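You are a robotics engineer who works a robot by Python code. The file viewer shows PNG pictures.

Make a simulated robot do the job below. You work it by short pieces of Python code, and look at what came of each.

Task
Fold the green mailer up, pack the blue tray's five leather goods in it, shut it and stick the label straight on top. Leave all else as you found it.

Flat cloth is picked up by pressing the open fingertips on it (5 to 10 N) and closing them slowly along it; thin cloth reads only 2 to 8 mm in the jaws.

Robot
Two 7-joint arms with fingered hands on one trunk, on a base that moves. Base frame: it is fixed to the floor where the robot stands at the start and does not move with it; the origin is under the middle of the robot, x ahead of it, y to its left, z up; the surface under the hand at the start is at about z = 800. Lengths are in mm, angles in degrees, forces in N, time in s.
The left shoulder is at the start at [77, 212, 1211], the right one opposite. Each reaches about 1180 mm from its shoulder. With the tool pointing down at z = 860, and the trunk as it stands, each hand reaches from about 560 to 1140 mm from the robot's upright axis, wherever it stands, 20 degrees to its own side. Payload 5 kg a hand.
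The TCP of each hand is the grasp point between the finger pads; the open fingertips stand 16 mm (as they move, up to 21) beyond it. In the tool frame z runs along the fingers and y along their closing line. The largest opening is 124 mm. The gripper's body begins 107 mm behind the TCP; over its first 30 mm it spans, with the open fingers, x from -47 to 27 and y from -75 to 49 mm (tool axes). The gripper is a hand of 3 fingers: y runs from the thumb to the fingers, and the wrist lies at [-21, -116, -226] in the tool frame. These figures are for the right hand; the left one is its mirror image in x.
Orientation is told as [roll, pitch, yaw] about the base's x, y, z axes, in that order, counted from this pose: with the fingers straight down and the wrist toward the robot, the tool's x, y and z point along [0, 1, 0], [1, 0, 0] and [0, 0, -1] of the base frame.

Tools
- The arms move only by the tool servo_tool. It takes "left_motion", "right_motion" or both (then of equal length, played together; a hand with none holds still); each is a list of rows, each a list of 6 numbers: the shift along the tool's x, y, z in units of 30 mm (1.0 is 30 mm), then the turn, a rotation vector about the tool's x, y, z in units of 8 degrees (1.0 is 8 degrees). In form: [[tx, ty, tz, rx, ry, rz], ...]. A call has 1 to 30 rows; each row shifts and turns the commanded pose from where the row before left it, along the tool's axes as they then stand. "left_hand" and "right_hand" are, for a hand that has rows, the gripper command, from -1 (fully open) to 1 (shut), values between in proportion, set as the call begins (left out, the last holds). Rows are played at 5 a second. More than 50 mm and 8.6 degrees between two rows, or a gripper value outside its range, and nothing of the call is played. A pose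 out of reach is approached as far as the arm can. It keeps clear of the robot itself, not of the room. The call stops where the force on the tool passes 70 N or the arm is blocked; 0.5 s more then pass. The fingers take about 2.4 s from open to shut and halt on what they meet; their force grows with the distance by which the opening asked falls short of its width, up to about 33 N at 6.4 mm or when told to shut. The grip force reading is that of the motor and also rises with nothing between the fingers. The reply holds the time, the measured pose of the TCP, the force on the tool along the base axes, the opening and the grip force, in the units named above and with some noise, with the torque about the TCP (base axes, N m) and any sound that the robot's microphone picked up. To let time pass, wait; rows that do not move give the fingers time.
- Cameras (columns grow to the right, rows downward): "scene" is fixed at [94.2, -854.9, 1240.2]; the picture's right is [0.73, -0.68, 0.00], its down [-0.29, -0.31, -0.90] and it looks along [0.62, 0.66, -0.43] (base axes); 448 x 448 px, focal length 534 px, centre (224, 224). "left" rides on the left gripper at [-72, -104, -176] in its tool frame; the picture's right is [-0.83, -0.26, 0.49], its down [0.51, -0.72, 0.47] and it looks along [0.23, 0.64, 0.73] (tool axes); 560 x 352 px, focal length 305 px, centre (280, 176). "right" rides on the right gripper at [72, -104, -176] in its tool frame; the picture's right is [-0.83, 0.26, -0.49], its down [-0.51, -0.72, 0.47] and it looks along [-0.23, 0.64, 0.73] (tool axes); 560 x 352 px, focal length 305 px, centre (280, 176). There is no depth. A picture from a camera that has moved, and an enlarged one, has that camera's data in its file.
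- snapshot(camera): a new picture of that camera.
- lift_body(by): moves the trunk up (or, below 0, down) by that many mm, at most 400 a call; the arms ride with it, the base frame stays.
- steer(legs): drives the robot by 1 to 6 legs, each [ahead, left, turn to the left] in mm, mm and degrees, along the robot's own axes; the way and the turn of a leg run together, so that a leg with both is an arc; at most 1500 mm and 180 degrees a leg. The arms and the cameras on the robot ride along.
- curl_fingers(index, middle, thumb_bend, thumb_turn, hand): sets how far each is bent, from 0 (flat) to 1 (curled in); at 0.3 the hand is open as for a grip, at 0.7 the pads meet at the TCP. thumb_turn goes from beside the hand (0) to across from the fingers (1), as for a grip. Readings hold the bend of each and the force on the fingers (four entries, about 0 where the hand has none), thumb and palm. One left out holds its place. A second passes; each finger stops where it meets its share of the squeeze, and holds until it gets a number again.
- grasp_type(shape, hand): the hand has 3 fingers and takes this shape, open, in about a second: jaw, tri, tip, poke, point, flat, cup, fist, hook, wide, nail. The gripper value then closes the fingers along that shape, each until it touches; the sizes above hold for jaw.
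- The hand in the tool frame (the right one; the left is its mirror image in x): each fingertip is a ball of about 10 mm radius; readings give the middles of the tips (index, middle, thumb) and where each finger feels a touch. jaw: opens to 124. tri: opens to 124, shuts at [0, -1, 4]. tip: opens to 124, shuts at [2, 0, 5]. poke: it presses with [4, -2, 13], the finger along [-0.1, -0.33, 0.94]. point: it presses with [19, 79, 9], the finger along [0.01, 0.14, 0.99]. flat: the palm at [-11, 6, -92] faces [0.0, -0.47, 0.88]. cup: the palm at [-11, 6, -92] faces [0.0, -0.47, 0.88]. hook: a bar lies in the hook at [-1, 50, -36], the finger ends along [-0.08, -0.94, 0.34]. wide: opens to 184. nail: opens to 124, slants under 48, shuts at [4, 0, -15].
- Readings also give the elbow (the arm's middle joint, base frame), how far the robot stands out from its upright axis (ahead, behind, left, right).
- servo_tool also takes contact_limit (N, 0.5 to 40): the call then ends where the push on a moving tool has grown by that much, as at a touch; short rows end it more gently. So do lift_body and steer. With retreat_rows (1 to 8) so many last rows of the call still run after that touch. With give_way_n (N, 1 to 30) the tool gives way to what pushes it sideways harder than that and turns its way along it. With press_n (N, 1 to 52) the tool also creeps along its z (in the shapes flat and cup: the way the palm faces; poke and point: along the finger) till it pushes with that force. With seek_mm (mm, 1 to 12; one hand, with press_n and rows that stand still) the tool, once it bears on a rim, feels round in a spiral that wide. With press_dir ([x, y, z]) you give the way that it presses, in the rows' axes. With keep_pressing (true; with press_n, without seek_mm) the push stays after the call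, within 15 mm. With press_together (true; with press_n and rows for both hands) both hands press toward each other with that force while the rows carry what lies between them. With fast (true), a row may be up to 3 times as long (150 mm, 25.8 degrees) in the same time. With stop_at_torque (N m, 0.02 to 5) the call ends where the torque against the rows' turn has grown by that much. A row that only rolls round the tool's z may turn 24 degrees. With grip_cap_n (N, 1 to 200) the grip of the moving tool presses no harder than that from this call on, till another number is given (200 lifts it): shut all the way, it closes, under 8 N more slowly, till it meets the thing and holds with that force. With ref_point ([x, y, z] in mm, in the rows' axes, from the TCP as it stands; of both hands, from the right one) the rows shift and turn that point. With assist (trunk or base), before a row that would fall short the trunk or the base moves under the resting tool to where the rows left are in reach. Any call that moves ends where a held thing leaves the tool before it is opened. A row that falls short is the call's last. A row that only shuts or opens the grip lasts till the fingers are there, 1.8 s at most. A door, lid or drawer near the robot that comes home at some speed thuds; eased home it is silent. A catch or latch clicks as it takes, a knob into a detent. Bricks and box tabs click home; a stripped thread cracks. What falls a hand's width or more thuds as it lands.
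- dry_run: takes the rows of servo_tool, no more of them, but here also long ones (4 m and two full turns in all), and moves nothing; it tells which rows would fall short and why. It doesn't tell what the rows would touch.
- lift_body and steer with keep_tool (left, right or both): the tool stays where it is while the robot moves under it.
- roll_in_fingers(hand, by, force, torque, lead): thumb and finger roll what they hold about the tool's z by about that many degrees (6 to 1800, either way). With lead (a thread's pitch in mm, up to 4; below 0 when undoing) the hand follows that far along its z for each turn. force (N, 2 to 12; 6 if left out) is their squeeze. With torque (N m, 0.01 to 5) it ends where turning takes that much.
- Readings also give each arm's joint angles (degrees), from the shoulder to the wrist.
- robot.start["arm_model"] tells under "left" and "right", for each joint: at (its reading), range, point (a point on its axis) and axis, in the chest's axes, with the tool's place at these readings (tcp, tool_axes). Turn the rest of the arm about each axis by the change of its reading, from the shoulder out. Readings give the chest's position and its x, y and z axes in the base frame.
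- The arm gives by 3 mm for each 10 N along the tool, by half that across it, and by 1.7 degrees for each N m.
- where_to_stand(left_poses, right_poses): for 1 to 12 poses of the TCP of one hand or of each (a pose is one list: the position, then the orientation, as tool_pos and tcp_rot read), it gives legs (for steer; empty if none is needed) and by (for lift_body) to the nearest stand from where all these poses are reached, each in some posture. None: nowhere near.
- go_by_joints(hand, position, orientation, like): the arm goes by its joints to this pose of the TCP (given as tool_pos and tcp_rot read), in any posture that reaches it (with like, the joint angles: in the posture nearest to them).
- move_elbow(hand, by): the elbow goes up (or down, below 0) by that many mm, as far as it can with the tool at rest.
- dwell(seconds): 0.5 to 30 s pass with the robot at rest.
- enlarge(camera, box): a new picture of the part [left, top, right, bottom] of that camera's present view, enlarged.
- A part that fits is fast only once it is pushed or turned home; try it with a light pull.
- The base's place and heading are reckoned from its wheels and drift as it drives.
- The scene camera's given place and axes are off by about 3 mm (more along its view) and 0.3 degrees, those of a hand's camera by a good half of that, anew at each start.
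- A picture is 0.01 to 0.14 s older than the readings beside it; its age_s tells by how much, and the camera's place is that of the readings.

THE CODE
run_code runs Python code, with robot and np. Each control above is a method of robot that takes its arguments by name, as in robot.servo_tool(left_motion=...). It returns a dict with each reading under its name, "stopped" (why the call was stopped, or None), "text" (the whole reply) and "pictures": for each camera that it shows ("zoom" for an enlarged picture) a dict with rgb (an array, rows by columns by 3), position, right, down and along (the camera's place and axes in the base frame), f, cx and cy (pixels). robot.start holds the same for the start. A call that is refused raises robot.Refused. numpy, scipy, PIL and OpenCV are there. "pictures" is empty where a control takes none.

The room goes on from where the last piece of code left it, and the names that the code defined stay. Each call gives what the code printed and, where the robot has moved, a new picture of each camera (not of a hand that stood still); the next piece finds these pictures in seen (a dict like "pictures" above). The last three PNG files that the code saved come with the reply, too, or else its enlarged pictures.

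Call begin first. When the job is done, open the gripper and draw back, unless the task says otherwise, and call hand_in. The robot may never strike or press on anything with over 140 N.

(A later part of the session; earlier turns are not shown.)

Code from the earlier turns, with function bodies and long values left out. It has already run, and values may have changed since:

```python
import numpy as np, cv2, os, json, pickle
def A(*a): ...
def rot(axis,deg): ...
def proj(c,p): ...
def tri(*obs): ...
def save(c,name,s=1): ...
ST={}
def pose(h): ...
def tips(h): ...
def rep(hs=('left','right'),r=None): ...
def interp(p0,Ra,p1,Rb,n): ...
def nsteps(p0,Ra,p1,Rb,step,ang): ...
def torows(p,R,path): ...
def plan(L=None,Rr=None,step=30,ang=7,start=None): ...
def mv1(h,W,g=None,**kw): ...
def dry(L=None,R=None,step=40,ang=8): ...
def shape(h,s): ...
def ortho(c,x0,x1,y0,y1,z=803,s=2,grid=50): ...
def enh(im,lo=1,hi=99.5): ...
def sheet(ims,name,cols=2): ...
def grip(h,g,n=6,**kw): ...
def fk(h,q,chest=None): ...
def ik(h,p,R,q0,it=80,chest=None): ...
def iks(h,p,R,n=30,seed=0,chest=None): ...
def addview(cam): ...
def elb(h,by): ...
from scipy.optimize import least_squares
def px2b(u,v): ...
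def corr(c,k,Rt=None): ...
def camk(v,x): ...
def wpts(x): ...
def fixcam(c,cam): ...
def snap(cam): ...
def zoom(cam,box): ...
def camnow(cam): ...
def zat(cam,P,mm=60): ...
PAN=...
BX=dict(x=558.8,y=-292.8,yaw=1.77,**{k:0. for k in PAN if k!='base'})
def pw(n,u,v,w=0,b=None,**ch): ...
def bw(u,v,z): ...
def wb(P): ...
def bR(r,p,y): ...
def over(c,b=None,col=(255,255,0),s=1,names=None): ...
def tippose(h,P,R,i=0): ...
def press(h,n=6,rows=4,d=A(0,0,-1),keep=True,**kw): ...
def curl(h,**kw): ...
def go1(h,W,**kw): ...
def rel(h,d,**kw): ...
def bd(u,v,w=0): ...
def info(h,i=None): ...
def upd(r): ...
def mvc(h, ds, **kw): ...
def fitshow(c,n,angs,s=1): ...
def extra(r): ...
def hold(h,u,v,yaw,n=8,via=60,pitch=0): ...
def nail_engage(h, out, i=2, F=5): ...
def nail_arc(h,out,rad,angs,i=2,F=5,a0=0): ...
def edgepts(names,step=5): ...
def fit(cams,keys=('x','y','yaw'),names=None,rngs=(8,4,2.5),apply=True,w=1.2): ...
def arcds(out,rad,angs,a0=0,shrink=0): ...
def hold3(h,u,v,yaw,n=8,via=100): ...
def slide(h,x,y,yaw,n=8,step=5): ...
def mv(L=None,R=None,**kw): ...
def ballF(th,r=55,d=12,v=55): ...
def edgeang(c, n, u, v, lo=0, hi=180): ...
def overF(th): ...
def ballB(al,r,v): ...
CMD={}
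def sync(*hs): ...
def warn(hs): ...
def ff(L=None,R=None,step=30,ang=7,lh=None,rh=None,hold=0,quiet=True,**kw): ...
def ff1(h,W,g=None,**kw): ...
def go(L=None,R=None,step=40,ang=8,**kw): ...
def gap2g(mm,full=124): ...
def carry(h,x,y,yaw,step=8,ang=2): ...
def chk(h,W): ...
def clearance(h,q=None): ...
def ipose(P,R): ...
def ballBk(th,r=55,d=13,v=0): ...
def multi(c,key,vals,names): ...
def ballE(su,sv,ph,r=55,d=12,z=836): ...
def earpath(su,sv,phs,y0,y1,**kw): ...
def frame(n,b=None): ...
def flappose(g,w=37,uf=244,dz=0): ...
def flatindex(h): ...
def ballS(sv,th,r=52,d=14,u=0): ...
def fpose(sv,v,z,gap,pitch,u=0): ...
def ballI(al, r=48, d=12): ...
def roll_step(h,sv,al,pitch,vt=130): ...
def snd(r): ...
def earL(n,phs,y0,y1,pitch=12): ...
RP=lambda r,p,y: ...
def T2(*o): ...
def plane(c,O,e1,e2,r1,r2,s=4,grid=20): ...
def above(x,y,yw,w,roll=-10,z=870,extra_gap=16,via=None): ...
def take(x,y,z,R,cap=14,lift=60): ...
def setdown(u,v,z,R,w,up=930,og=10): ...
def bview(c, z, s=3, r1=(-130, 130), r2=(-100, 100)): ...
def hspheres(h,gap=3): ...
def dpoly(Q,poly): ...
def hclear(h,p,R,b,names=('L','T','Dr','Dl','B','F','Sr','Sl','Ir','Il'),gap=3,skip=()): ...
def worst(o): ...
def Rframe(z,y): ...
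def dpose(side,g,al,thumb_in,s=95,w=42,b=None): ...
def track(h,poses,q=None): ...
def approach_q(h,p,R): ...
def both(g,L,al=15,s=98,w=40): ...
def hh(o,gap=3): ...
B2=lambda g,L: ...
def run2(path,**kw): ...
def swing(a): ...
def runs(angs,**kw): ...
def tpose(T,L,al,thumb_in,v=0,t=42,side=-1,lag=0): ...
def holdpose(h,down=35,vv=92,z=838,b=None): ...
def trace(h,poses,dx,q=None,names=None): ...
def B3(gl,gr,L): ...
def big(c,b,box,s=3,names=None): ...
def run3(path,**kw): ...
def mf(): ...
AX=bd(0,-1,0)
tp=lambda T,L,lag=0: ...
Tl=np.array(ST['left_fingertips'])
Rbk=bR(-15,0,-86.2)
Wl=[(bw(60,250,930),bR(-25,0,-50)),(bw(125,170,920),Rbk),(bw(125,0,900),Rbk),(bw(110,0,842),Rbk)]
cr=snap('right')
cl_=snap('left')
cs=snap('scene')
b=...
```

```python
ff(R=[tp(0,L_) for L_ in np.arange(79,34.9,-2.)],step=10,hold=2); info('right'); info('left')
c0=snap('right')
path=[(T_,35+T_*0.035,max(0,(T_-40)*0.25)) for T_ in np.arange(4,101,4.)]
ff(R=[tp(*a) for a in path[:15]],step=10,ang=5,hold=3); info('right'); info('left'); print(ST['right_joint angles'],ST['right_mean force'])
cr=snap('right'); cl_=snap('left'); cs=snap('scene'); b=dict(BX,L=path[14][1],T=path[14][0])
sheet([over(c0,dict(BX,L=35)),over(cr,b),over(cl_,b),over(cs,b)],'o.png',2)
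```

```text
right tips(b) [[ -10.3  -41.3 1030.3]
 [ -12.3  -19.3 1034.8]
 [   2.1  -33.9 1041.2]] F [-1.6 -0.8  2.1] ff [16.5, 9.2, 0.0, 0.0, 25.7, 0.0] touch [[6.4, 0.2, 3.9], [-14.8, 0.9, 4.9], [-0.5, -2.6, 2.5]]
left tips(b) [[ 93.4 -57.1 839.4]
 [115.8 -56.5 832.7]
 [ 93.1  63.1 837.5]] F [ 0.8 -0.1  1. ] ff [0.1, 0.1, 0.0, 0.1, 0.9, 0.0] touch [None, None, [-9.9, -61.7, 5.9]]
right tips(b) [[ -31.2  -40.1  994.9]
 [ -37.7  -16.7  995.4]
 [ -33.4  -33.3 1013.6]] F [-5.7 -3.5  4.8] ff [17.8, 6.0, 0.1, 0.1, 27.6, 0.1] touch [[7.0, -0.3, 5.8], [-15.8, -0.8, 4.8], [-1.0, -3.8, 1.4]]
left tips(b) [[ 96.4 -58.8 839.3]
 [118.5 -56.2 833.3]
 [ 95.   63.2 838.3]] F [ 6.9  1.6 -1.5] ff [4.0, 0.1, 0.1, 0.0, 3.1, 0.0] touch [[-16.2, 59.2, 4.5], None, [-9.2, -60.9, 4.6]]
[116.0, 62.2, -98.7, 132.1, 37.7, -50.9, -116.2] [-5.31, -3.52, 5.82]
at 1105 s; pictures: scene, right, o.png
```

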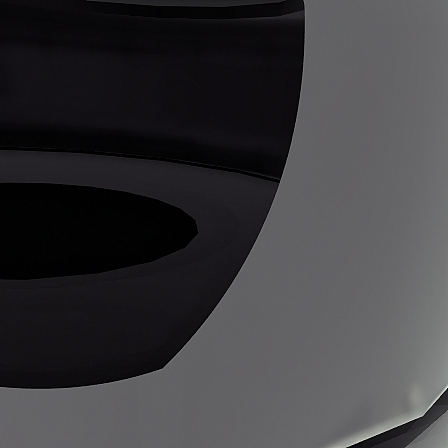

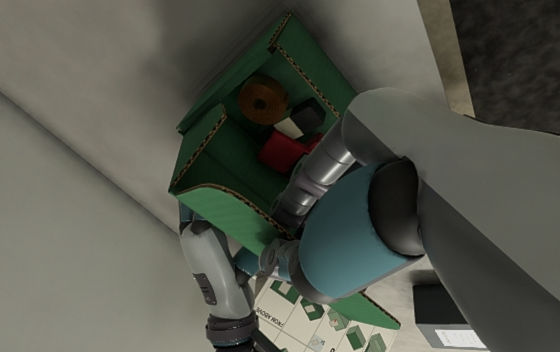

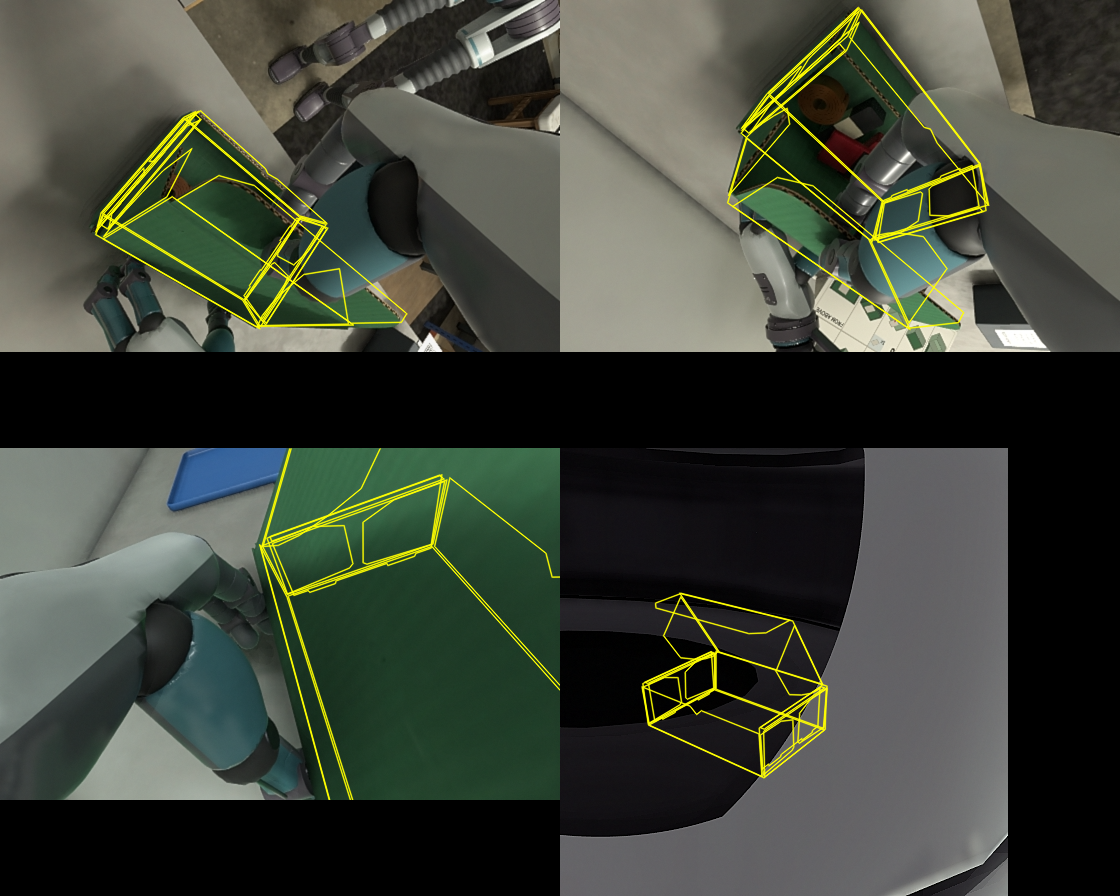

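```python
ff(L=(bw(97.5,0,864),Rbk),step=5,hold=2); info('left'); info('right')
cr=snap('right'); cl_=snap('left')
b=dict(BX,L=37,T=52)
def pfit(c,obs,keys,b):
    x0=np.array([b[k] for k in keys],float)
    f=lambda x: np.r_[np.concatenate([proj(c,pw(n,u,v,w,b=dict(b,**dict(zip(keys,x)))))-A(*px) for n,u,v,w,px in obs]),(x-x0)*0.05]
    s=least_squares(f,x0); print({k:round(float(a),1) for k,a in zip(keys,s.x)},np.round(s.fun[:-len(keys)],1)); return dict(b,**dict(zip(keys,s.x)))
sheet([big(cr,b,(150,0,430,340),s=2,names=['L','T','Dr','Sr','F','B']),big(cr,b,(150,0,430,340),s=2,names=[])],'o.png',2)
```

```text
left tips(b) [[ 95.9 -58.  857.5]
 [118.7 -56.  851. ]
 [ 95.1  63.4 856.2]] F [ 6.7  1.2 -5.2] ff [3.9, 0.1, 0.0, 0.1, 3.1, 0.0] touch [[-16.3, 58.5, 3.7], None, [-8.6, -61.4, 4.8]]
right tips(b) [[ -30.7  -40.2  993.9]
 [ -37.2  -16.8  994.4]
 [ -32.7  -33.9 1011.3]] F [-5.8 -2.9  4.6] ff [17.8, 5.8, 0.0, 0.0, 27.4, 0.0] touch [[6.5, -0.2, 5.6], [-14.7, -1.0, 5.2], [-1.5, -4.4, 1.8]]
at 1106 s; pictures: scene, left, o.png
```

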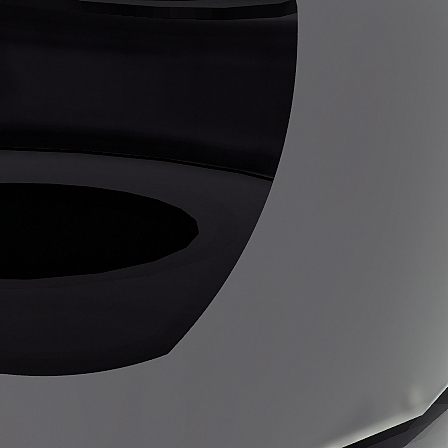

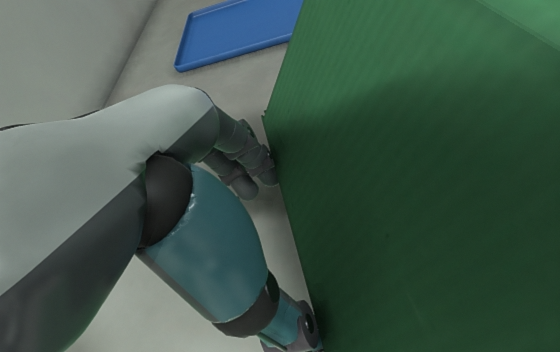

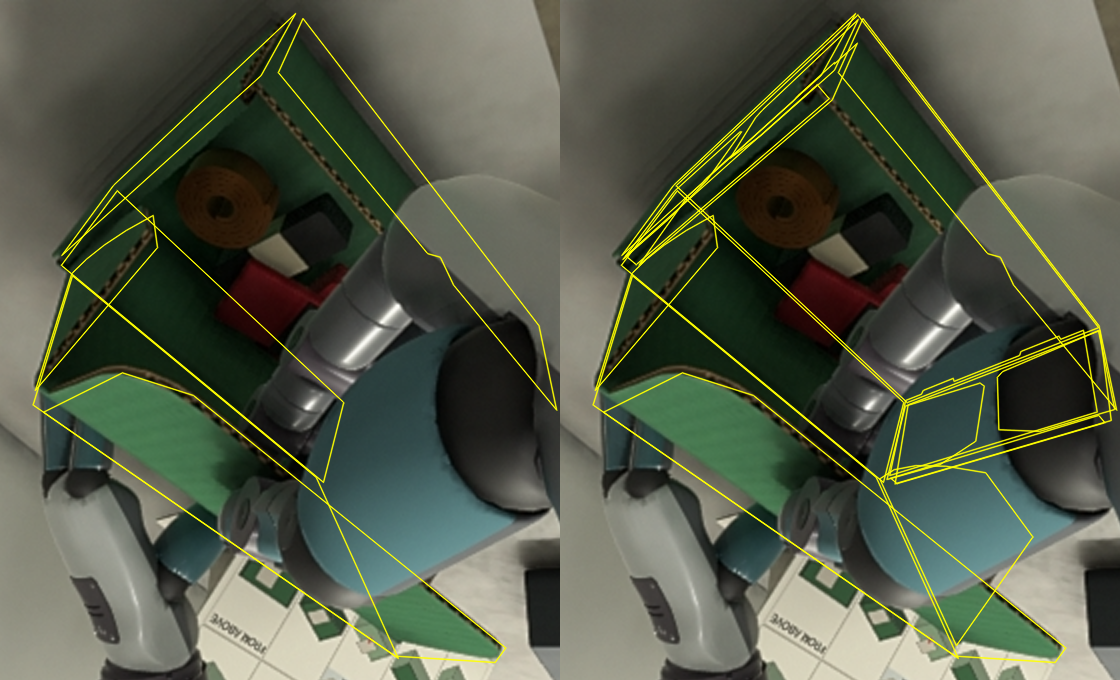

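```python
ff(L=(bw(97.5,0,860),Rbk),step=2,hold=1); info('left')
d=bd(4,0,0); BX.update(x=BX['x']+d[0],y=BX['y']+d[1],F=89)
path=[(T_,37.5+(T_-56)*0.02,max(0,(T_-40)*0.25)) for T_ in np.arange(56,101,4.)]
ff(R=[tp(*a) for a in path[:7]],step=10,ang=5,hold=1); info('right'); info('left')
ff(R=[tp(*a) for a in path[7:]],step=10,ang=5,hold=3); info('right'); info('left'); print(ST['right_joint angles'],ST['right_mean force'],clearance('right'))
cr=snap('right'); cl_=snap('left'); cs=snap('scene'); b=dict(BX,L=38.4,T=95)
sheet([big(cr,b,(100,0,460,350),s=2,names=['L','T','Dr','Sr','F','B']),big(cl_,b,(200,0,560,350),s=2,names=['L','T','Dr','Sr','F','B'])],'o.png',2)
```

```text
left tips(b) [[ 95.5 -58.5 857.8]
 [119.  -56.6 851. ]
 [ 95.4  62.8 856. ]] F [ 5.3  2.2 -0.3] ff [3.3, 0.1, 0.0, 0.0, 2.4, 0.1] touch [[-16.5, 59.3, 5.3], None, [-8.6, -62.5, 4.5]]
right tips(b) [[-28.6 -40.8 980.5]
 [-33.  -18.4 979.1]
 [-35.3 -33.3 996.7]] F [-4.6 -4.2  5. ] ff [15.0, 7.5, 0.0, 0.0, 27.8, 0.0] touch [[6.3, -0.7, 4.1], [-15.2, 0.1, 5.6], [-1.0, -2.9, 3.1]]
left tips(b) [[ 91.3 -58.7 857.8]
 [114.8 -56.9 851. ]
 [ 92.8  62.1 856.5]] F [ 5.6  3.7 -0.9] ff [3.3, 0.0, 0.1, 0.0, 2.7, 0.0] touch [[-16.2, 58.9, 5.6], None, [-9.1, -62.3, 5.9]]
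right tips(b) [[-21.2 -40.5 969.2]
 [-25.1 -18.2 966.6]
 [-33.7 -33.6 982.8]] F [-4.4 -0.6  2.8] ff [14.6, 7.8, 0.0, 0.0, 27.6, 0.1] touch [[7.0, -0.4, 2.9], [-16.7, -0.1, 3.6], [-1.1, -3.1, 3.0]]
left tips(b) [[ 91.7 -58.8 858. ]
 [114.3 -56.8 850.6]
 [ 92.5  62.8 856.4]] F [2.8 2.7 0.7] ff [1.4, 0.0, 0.0, 0.0, 2.0, 0.0] touch [[-16.2, 59.9, 6.0], None, [-9.6, -60.8, 5.1]]
[89.5, 60.8, -91.4, 126.8, -27.5, -45.6, -88.9] [-4.34, -1.5, 3.98] {'disp': 476.4165892006283, 'card': 499.0841745306301, 'table': 127.50382415401057, 'side': 68.950050486159, 'card2': 77.66547554593438, 'tray': 235.0868970281482}
at 1111 s; pictures: scene, right, o.png
```

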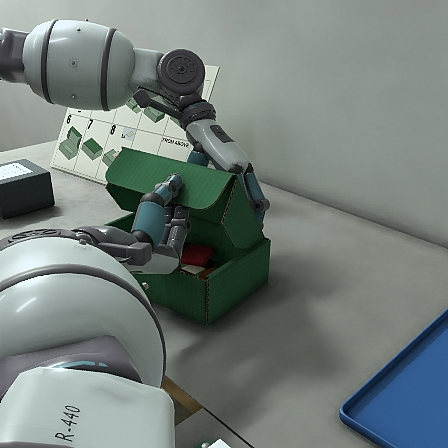

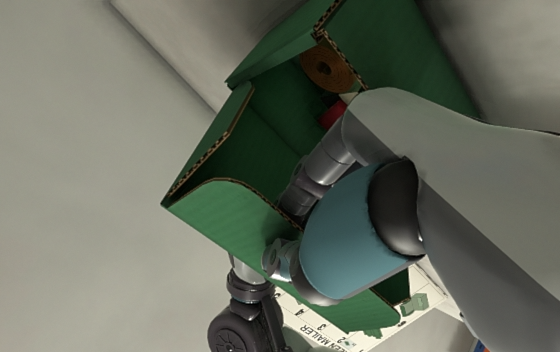

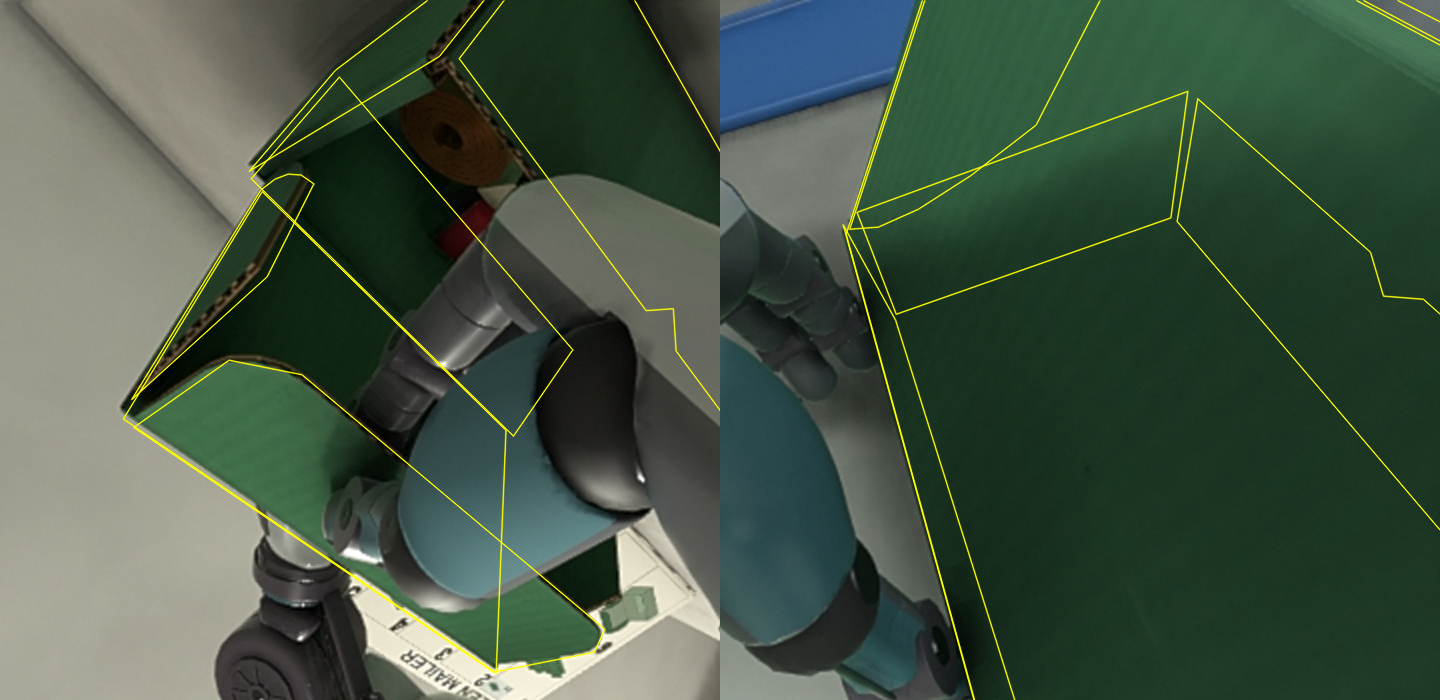

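```python
pth=[(100-42*t,38.4+16.6*t,15*(1-t)**1.5) for t in np.linspace(0.1,1,10)]
print([worst(hclear('right',*tp(*a),dict(BX,T=a[0],L=a[1]),skip=('T',))) for a in pth[::2]+pth[-1:]])
ff(R=[tp(*a) for a in pth],step=8,ang=4,hold=3); info('right'); info('left'); print(ST['right_mean force'])
c0=snap('right')
grip('right',gap2g(26),n=5); info('right'); info('left')
cr=snap('right'); cl_=snap('left'); cs=snap('scene'); b=dict(BX,L=55,T=58)
sheet([over(c0,b),over(cr,b),over(cl_,b),over(cs,b)],'o.png',2)
```

```text
[('F', 13, 'f'), ('F', 13, 'f'), ('F', 17, 'f'), ('F', 14, 'f'), ('F', 16, 'f'), ('F', 17, 'f')]
right tips(b) [[-59.5 -40.9 954.2]
 [-64.8 -16.7 951.4]
 [-68.5 -33.3 968.9]] F [0.  0.5 0.7] ff [16.4, 8.0, 0.1, 0.0, 24.9, 0.0] touch [[7.5, -0.1, 4.9], [-17.0, 0.4, 5.2], [-1.2, -2.9, 3.5]]
left tips(b) [[ 90.1 -58.7 856.5]
 [112.7 -57.7 849.6]
 [ 90.7  61.9 855.2]] F [-0.2 -0.6  0.1] ff [0.0, 0.0, 0.1, 0.0, 0.0, 0.0] touch None
[-0.57, 0.06, 0.15]
  >> left_mean force: [0.14, 0.16, 0.25] | right_mean force: [-0.35, -0.13, -0.02]
right tips(b) [[-53.6 -41.9 939.5]
 [-58.9 -18.9 937.2]
 [-70.3 -33.6 981.8]] F [0.5 0.1 0.2] ff [0.0, 0.0, 0.0, 0.1, 0.0, 0.0] touch None
left tips(b) [[ 90.1 -58.6 856.5]
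 [112.7 -57.6 849.6]
 [ 90.7  62.  855.2]] F [ 0.6  0.9 -0.6] ff [0.0, 0.1, 0.0, 0.0, 0.0, 0.1] touch None
at 1116 s; pictures: scene, right, o.png
```

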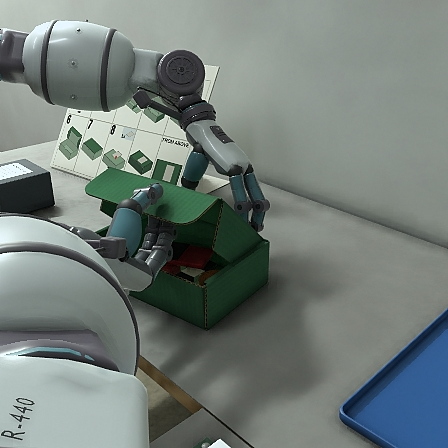

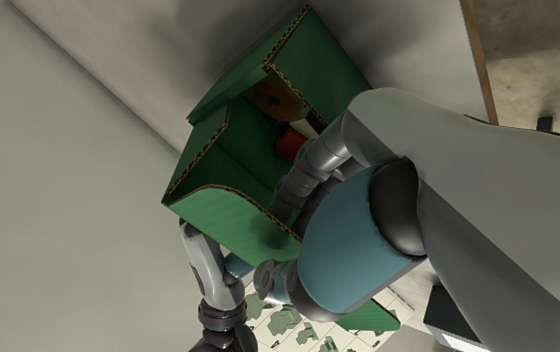

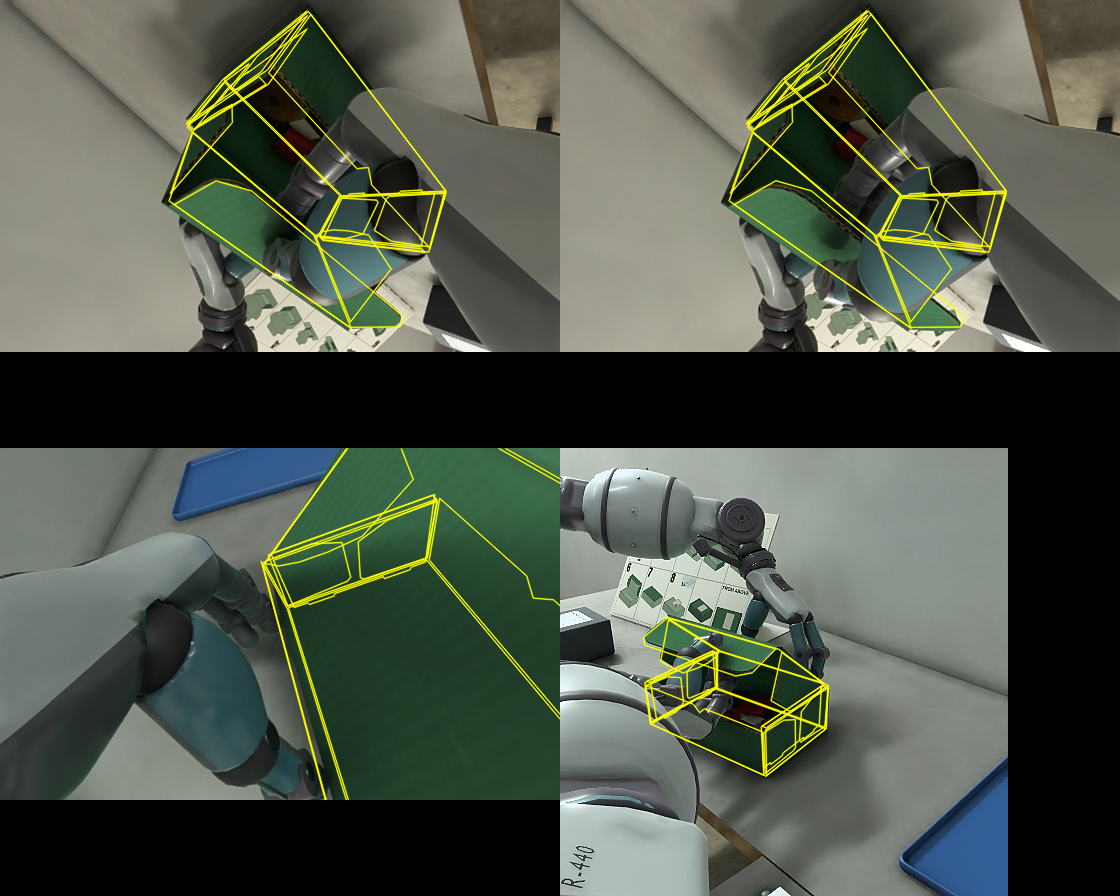

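```python
sync('right'); p,R=CMD['right']
W=[(p-R[:,2]*50+A(0,0,6),R),(p-R[:,2]*75+A(0,0,50),rot(AX,-25)@R)]
chk('right',W); ff(R=W,step=12,hold=2)
cr=snap('right'); cs=snap('scene'); cl_=snap('left')
BX.update(L=54,T=54,Dl=87,Dr=87)
b=fit([cr,cs],keys=('x','y','yaw','L','T'),rngs=(6,4,2.5),apply=False)
sheet([over(cr,b),over(cs,b),cr,cs],'o.png',2)
```

```text
True [ 90  69 -95 138 -17 -48 -95] elbow [  35 -819 1109] {'card2': 59}
False [ 110   72  -94  141   42  -53 -121] elbow [  38 -829 1180] {}
fit {'x': 529.5, 'y': -275.6, 'yaw': 11.0, 'L': 52.3, 'T': 62.9} n [79, 9] med 0.08
at 1118 s; pictures: scene, right, o.png
```

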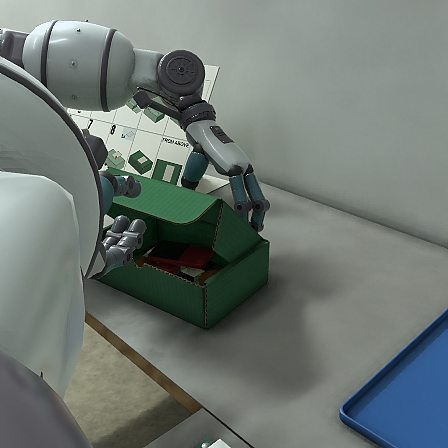

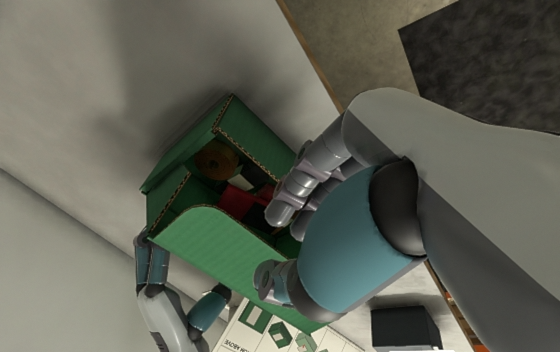

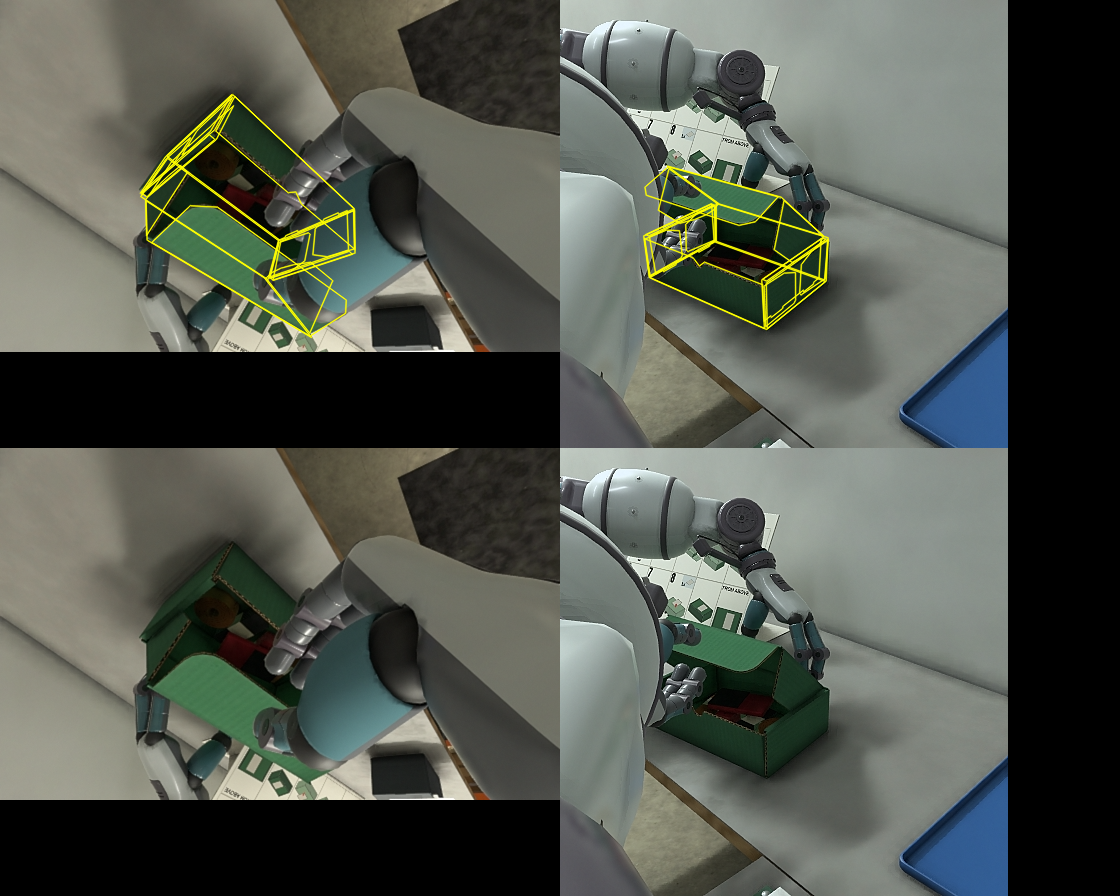

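```python
BX.update(x=529.5,y=-275.6,yaw=11.0,L=52.3,T=60)
zs=zoom('scene',[165,185,285,335]); zr=zoom('right',[130,80,300,260])
NM=['L','T','Dr','Sr','F','B']
sheet([over(zs,BX,names=NM,s=2),over(zr,BX,names=NM,s=2)],'o.png',2)
def cpose(T,phi,t=33,v=0,a=30,extra=0,b=None):
    # fingers on the tuck's outer face, thumb over the lid
    b=dict(b or BX); b['L']=180-b['B']-phi; b['T']=T
    Rl,_=frame('L',b); s,d=Rl[:,0],Rl[:,2]
    Fc=pw('T',296+t,v,-1.35-10.5,b=b)
    y=np.cos(np.radians(49.5))*s+np.sin(np.radians(49.5))*d; z=-np.sin(np.radians(49.5))*s+np.cos(np.radians(49.5))*d
    R=Rframe(z,y); return Fc-R@A(-3.5,31.7,4.5),R,b
for T_,ph in((45,42),(60,42),(80,36),(100,30),(100,24),(100,17)):
    p,R,b=cpose(T_,ph); th=p+R@A(0,-32.8,3.9); Rl,tl=frame('L',b); q,ok=ik('right',p,R,ST['right_joint angles'])
    tip=wb(pw('T',360.5,0,-1.35,b=b))
    print(T_,ph,'thumb(lid)',(th-tl)@Rl-A(148,0,0),'finger',wb(p+R@A(-3.5,31.7,4.5)),'tip',tip,worst(hclear('right',p,R,b,gap=45,skip=('T','L'))),ok,np.round(q).astype(int),hh({'left':CMD['left'],'right':(p,R)},45))
print(wb(pw('F',-148,0,1.35)),PAN['F'])
```

```text
45 42 thumb(lid) [139.2  -3.5 -34.1] finger [-61.4   0.  984.9] tip [-92.3   0.  972.7] ('Dr', 93, 'f') True [ 126   29  -98   84  117 -107 -134] 72
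60 42 thumb(lid) [134.5  -3.5 -26.1] finger [-63.2   0.  975.8] tip [-89.9   0.  956. ] ('Dr', 92, 'f') True [ 125   29  -98   85  117 -107 -134] 66
80 36 thumb(lid) [125.3  -3.5 -17.9] finger [-70.4  -0.  947.9] tip [-85.7   0.  918.5] ('F', 64, 'f') True [ 124   32  -97   91  111 -101 -132] 75
100 30 thumb(lid) [113.8  -3.5 -13.3] finger [-69.6   0.  921.9] tip [-70.5   0.  888.7] ('F', 38, 'f') True [ 122   34  -97   96  105  -96 -130] 83
100 24 thumb(lid) [113.8  -3.5 -13.3] finger [-73.7  -0.  905.7] tip [-71.2  -0.  872.6] ('F', 22, 'f') True [ 121   37  -97  102  100  -91 -127] 91
100 17 thumb(lid) [113.8  -3.5 -13.3] finger [-76.4   0.  886.5] tip [-69.8   0.  854. ] ('F', 2, 'f') True [ 120   40  -97  107   92  -86 -124] 103
[-77.3  -0.  874.6] ('base', (-76, 0), (-1, 0), [(-76, -114.5), (-146, -114.5), (-146, -11), (-136, 0), (-146, 11), (-146, 114.5), (-76, 114.5)])
at 1118 s; pictures: none, as the robot has not moved
```

```python
sheet([over(zs,BX,names=NM),over(zr,BX,names=NM),zs,zr],'o.png',2); print(zs['rgb'].shape,zr['rgb'].shape)
```

```text
(448, 448, 3) (352, 560, 3)
at 1118 s; pictures: o.png
```

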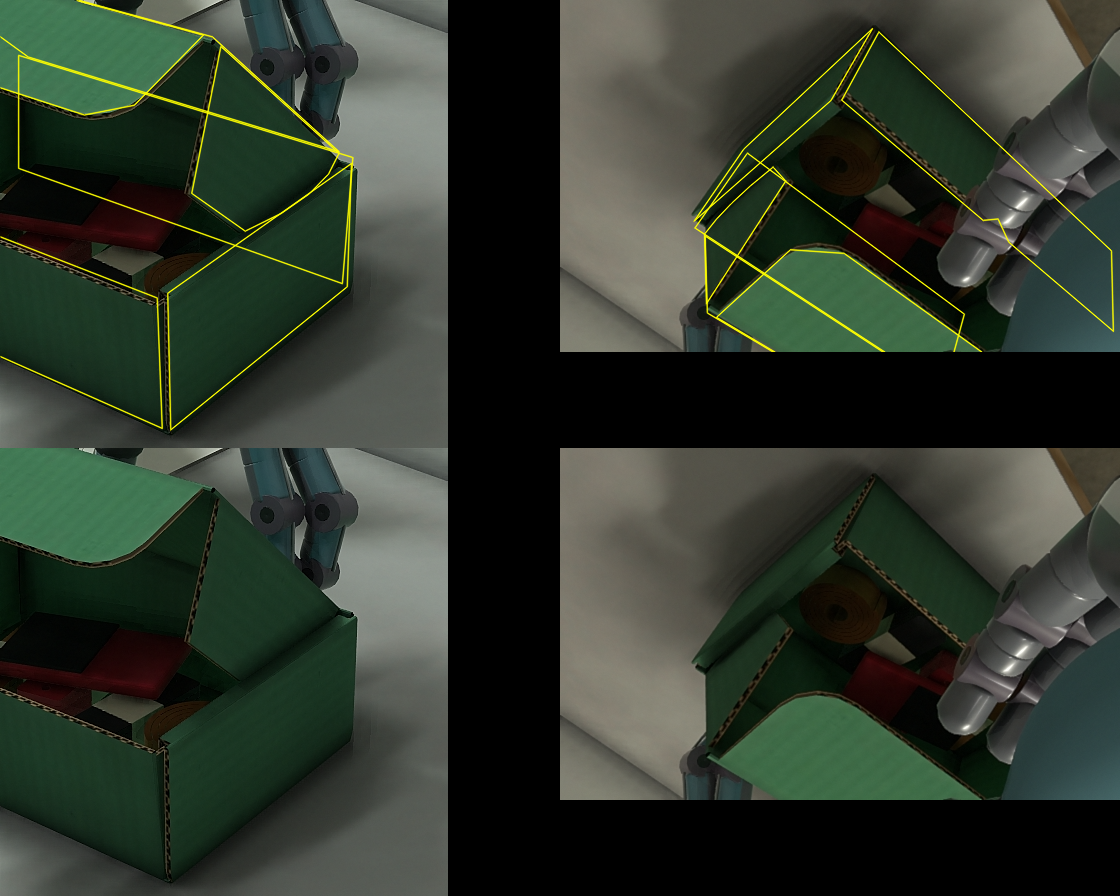

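```python
Rbk=bR(-15,0,-86.2)
for u in (100,98.5,97,95.5):
    ff(L=(bw(u,0,861),Rbk),hold=1); info('left')
    if max(ST['left_finger forces'])>0.25: break
p0,Ra,_=cpose(40,42.7)
W=[(p0+bd(-45,0,35),rot(AX,20)@Ra),(p0+A(0,0,22),Ra),(p0,Ra)]
chk('right',W); print([worst(hclear('right',*w,BX,gap=45)) for w in W],[hh({'left':CMD['left'],'right':w},45) for w in W])
print(dry(R=W)['text'][:30])
pc,Rc=CMD['right']; print([worst(hclear('right',pp,RR,BX,gap=45)) for pp,RR in interp(pc,Rc,*W[0],5)])
```

```text
left tips(b) [[ 96.7 -58.9 858.3]
 [119.2 -58.  851.4]
 [ 97.5  61.7 857. ]] F [-0.4  0.  -0.5] ff [0.1, 0.0, 0.1, 0.0, 0.0, 0.0] touch None
left tips(b) [[ 95.9 -57.1 858.3]
 [118.5 -56.2 851.4]
 [ 96.7  63.5 857. ]] F [-0.6  0.4  0.4] ff [0.0, 0.1, 0.1, 0.0, 0.0, 0.0] touch None
left tips(b) [[ 96.5 -57.5 857.2]
 [119.1 -56.6 850.3]
 [ 97.4  63.  855.9]] F [0.7 0.4 0.5] ff [0.0, 0.0, 0.0, 0.0, 0.1, 0.0] touch None
left tips(b) [[ 94.  -57.7 857.4]
 [116.5 -56.7 850.5]
 [ 94.8  62.9 856.1]] F [0.2 0.2 0.7] ff [0.0, 0.1, 0.0, 0.0, 0.1, 0.0] touch None
True [ 128   39  -93  106  106  -97 -124] elbow [ 248 -661 1273] {}
True [ 126   28  -95   83  118 -111 -133] elbow [ 296 -582 1261] {}
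True [ 125   28  -96   83  117 -109 -134] elbow [ 296 -582 1250] {}
[('T', 46, 'f'), ('T', 31, 'f'), ('T', 10, 'f')] [115, 82, 69]
every row is in reach
right fingertips at the last pose, as now bent (base frame): [[482.0, -295.0, 990.0], [478.0, -273.0, 989.0], [526.0, -279.0, 997.0]]
every row is in reach
right fi
[('T', 26, 'f'), ('T', 24, 'f'), ('T', 27, 'f'), ('T', 35, 'f'), ('T', 46, 'f')]
at 1120 s; pictures: scene
```

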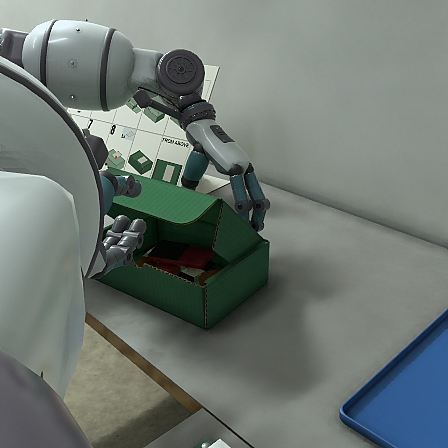

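```python
ff(R=W,step=20,ang=7,rh=gap2g(45),hold=2); go(R=W[-1]); print(ST['right_fingertips'])
ff(L=(bw(94,0,861),Rbk),hold=1); info('left')
pth=[(T_,42.7-12.7*max(0,(T_-56)/45)) for T_ in np.arange(45,101.1,4.)]
ff(R=[cpose(*a)[:2] for a in pth],step=6,ang=4,hold=3); info('right'); info('left'); print(ST['right_mean force'])
cr=snap('right'); cs=snap('scene'); b=cpose(98,30)[2]
zs=zoom('scene',[70,150,290,340])
sheet([over(cr,b,names=NM),over(zs,b,names=NM),cr,zs],'o.png',2)
```

```text
right p [ 505.  -284.8  995.9] rpy [  -0.1    6.6 -169.1] F [-0.2  0.6  0.2] gap 44.3 ff [0.0, 0.1, 0.1, 0.1, 0.1, 0.1]
[[7.8, 32.5, 4.7], [-15.9, 32.9, 4.4], [0.2, -33.4, 3.3]]
left tips(b) [[ 92.5 -57.9 857.6]
 [115.1 -57.  850.7]
 [ 93.3  62.7 856.3]] F [-0.2 -0.5 -0.9] ff [0.0, 0.0, 0.0, 0.0, 0.2, 0.0] touch None
right tips(b) [[-71.9 -11.5 919.5]
 [-72.5  12.2 919.8]
 [-10.   -3.7 942.8]] F [-3.4 -0.6  1.7] ff [0.1, 4.4, 0.0, 0.0, 0.0, 0.1] touch [None, [-13.7, 31.7, 16.0], None]
left tips(b) [[ 92.9 -57.7 858.1]
 [115.4 -56.8 851.2]
 [ 94.3  61.8 855.3]] F [ 3.2 -0.6  0.2] ff [0.9, 0.1, 0.0, 0.0, 2.5, 0.0] touch [[-16.4, 58.7, 6.7], None, [-8.0, -61.9, 6.2]]
[-3.91, -0.96, 1.97]
at 1130 s; pictures: scene, right, o.png
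```

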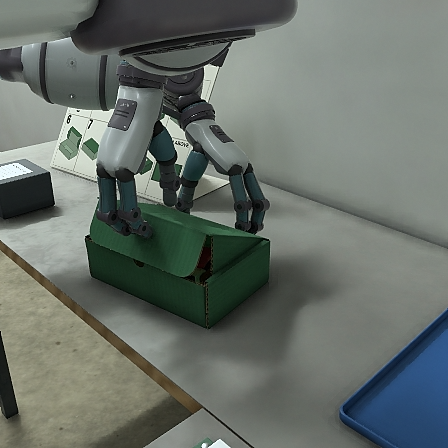

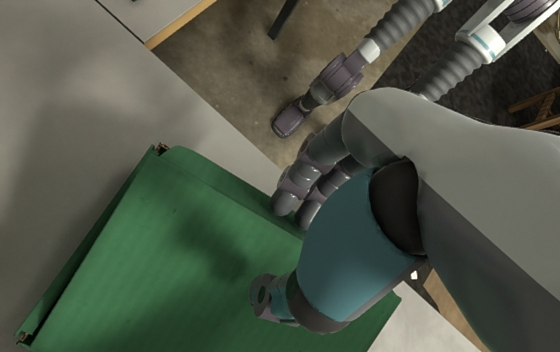

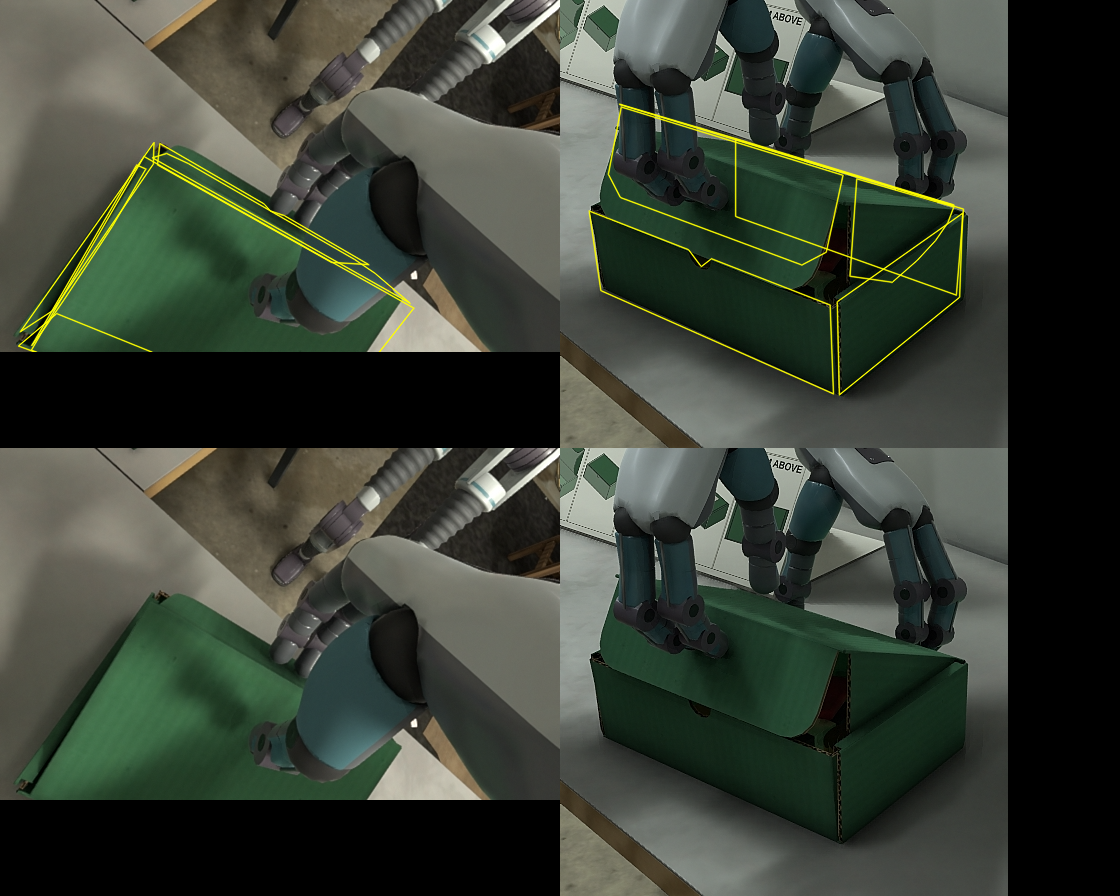

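```python
z2=zoom('scene',[170,215,240,305])
ims=[]
for ph,T_ in((23,80),(22,83),(21,80)):
    b=dict(BX,L=95-ph,T=T_); ims.append(over(z2,b,names=['L','T','Dr','F','Sr'])); print(ph,T_,wb(pw('T',360.5,0,-1.35,b=b)))
sheet(ims+[z2],'o.png',2)
```

```text
23 80 [-91.4   0.  879.6]
22 83 [-88.6   0.  874.7]
21 80 [-91.4  -0.  873.5]
at 1130 s; pictures: o.png
```

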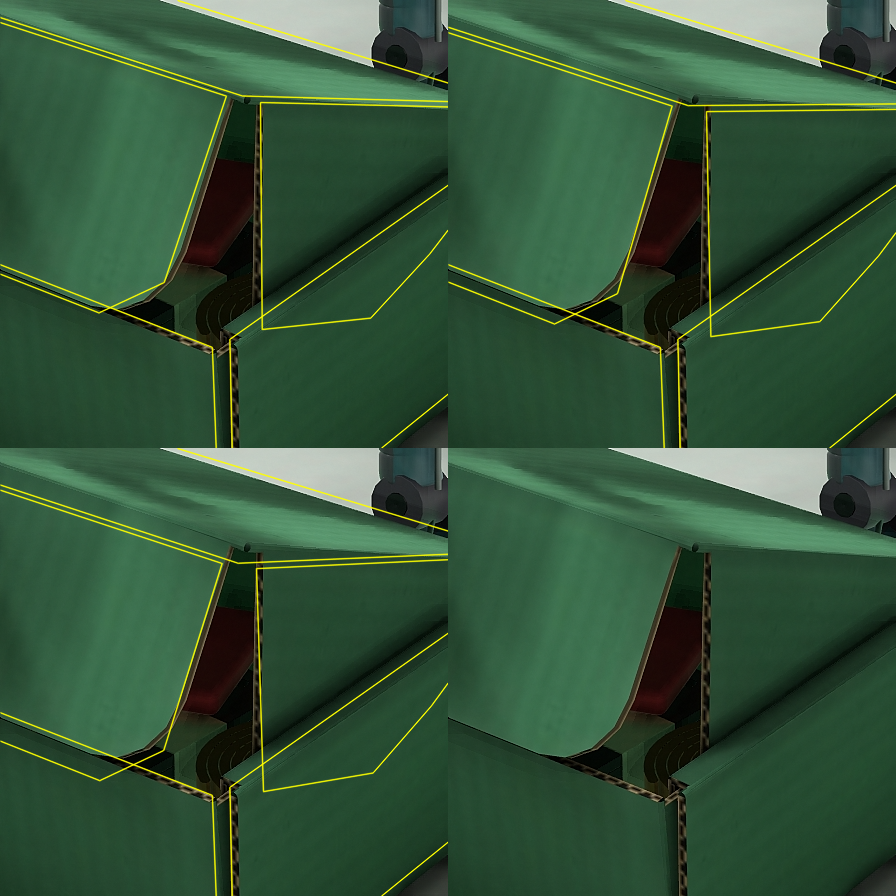

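```python
p,R=CMD['right']
ff(R=[(p+bd(-8,0,6),R),(p+bd(-22,0,22),R)],step=4,hold=2); info('right')
def cpose(T,phi,t=43,v=0,an=42,b=None):
    b=dict(b or BX); b['L']=180-b['B']-phi; b['T']=T
    Rl,_=frame('L',b); s,d=Rl[:,0],Rl[:,2]; Fc=pw('T',296+t,v,-1.35-10.5,b=b); a=np.radians(an)
    R=Rframe(-np.sin(a)*s+np.cos(a)*d,np.cos(a)*s+np.sin(a)*d); return Fc-R@A(-3.5,41,4.5),R,b
grip('right',gap2g(62),n=4); print(ST['right_fingertips'])
cs=snap('scene'); cr=snap('right'); z2=zoom('scene',[170,205,240,295])
ims=[over(z2,dict(BX,L=95-ph,T=T_),names=['L','T','Dr','F','Sr']) for ph,T_ in((25,60),(28,60),(31,60))]
sheet(ims+[z2],'o.png',2)
for T_,ph in((50,28),(80,28),(100,28),(100,24),(100,20)):
    p,R,b=cpose(T_,ph); th=p+R@A(0,-41.5,3.9); Rl,tl=frame('L',b); q,ok=ik('right',p,R,ST['right_joint angles'])
    print(T_,ph,'thumb(lid)',(th-tl)@Rl-A(148,0,0),'finger',wb(p+R@A(-3.5,41,4.5)),'tip',wb(pw('T',360.5,0,-1.35,b=b)),worst(hclear('right',p,R,b,gap=62,skip=('T','L'))),ok,hh({'left':CMD['left'],'right':(p,R)},62))
```

```text
right tips(b) [[-90.6 -12.  943. ]
 [-90.1  11.8 943.2]
 [-28.7  -4.6 966.4]] F [0.5 0.4 0.6] ff [0.0, 0.0, 0.0, 0.0, 0.0, 0.0] touch None
  >> left_mean force: [0.07, 0.1, 0.1] | right_mean force: [0.05, 0.12, -0.31]
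[[8.2, 41.1, 4.9], [-14.5, 40.5, 4.7], [-0.9, -42.5, 3.5]]
50 28 thumb(lid) [124.8  -3.5 -29.8] finger [-93.2   0.  940. ] tip [-109.2    0.   922.2] ('F', 57, 'f') True 80
80 28 thumb(lid) [107.6  -3.5 -14.2] finger [-85.3   0.  918.1] tip [-90.2   0.  894.7] ('F', 34, 'f') True 63
100 28 thumb(lid) [92.6 -3.5 -9.7] finger [-74.2   0.  907. ] tip [-70.9   0.  883.3] ('F', 23, 'f') True 50
100 24 thumb(lid) [92.6 -3.5 -9.7] finger [-76.1  -0.  896. ] tip [-71.2  -0.  872.6] ('F', 12, 'f') True 58
100 20 thumb(lid) [92.6 -3.5 -9.7] finger [-77.3   0.  884.9] tip [-70.7   0.  861.9] ('F', 1, 'f') True 62
at 1134 s; pictures: scene, right, o.png
```

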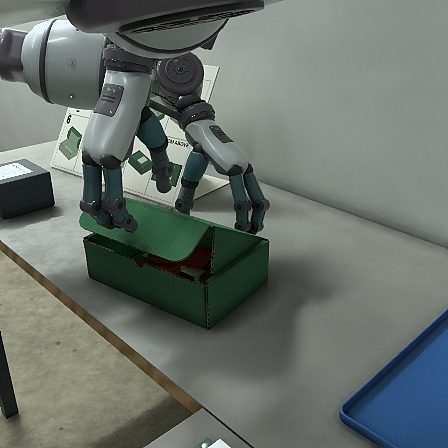

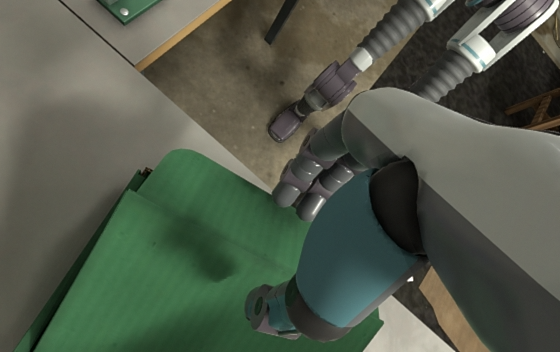

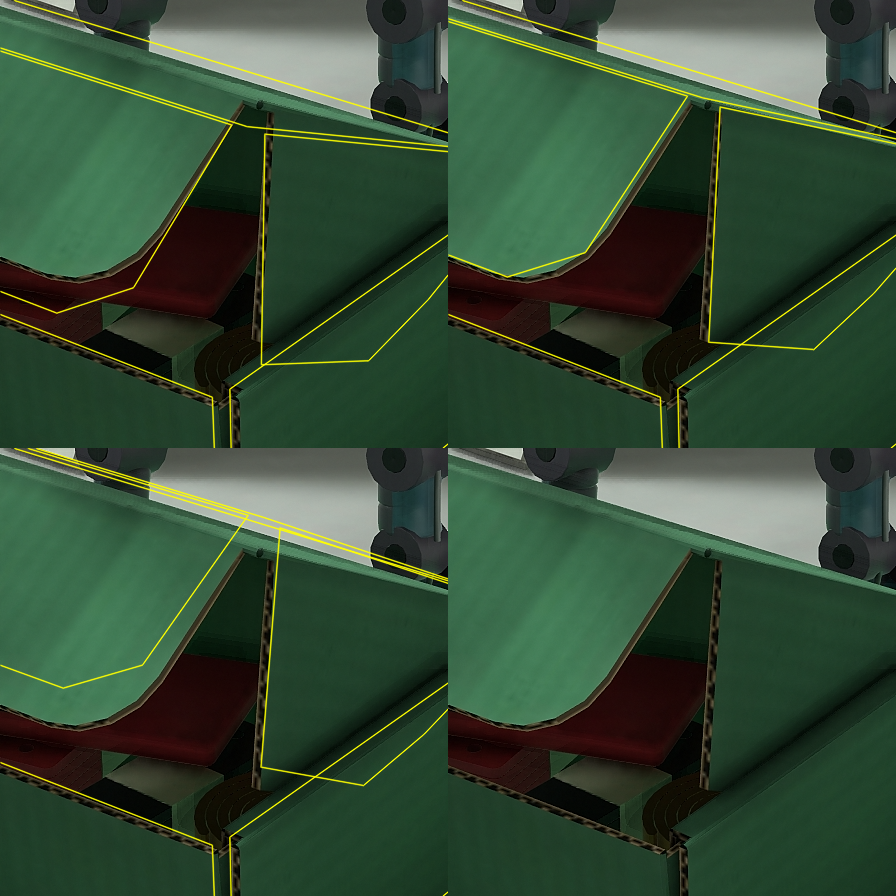

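```python
cp=lambda T_,ph: cpose(T_,ph,an=46.5)
p,R,b=cp(100,28); Rl,tl=frame('L',b); print((p+R@A(-0.9,-42.5,3.5)-tl)@Rl-A(148,0,0))
go(R=cp(45,29)[:2],step=10)
ff(R=[cp(T_,29)[:2] for T_ in np.arange(49,101.1,4.)],step=6,ang=4,hold=3); info('right'); info('left'); print(ST['right_mean force'])
cr=snap('right'); z2=zoom('scene',[170,205,240,295])
ims=[over(z2,dict(BX,L=95-ph,T=T_),names=['L','T','Dr','F','Sr']) for ph,T_ in((28,97),(26,95),(26,98))]
sheet(ims+[z2],'o.png',2)
```

```text
[ 96.8  -2.6 -15.3]
right p [ 478.8 -287.5  964.3] rpy [  -0.1   17.5 -169. ] F [-0.4 -0.1 -0.4] gap 60.1 ff [0.0, 0.0, 0.0, 0.0, 0.0, 0.0]
right tips(b) [[-73.8  -9.6 910.6]
 [-73.2  12.7 910.7]
 [  5.7  -0.6 936.5]] F [-4.2 -0.4  0.8] ff [0.9, 3.7, 0.0, 0.1, 0.0, 0.0] touch [[8.6, 35.1, 11.1], [-17.0, 39.6, 16.1], None]
left tips(b) [[ 93.7 -57.7 856.9]
 [115.7 -56.2 850.8]
 [ 94.6  62.9 856. ]] F [4.4 0.2 0. ] ff [1.7, 0.0, 0.0, 0.0, 2.3, 0.0] touch [[-15.7, 59.4, 6.9], None, [-8.9, -60.6, 6.5]]
[-4.42, -0.7, 1.46]
at 1139 s; pictures: scene, right, o.png
```

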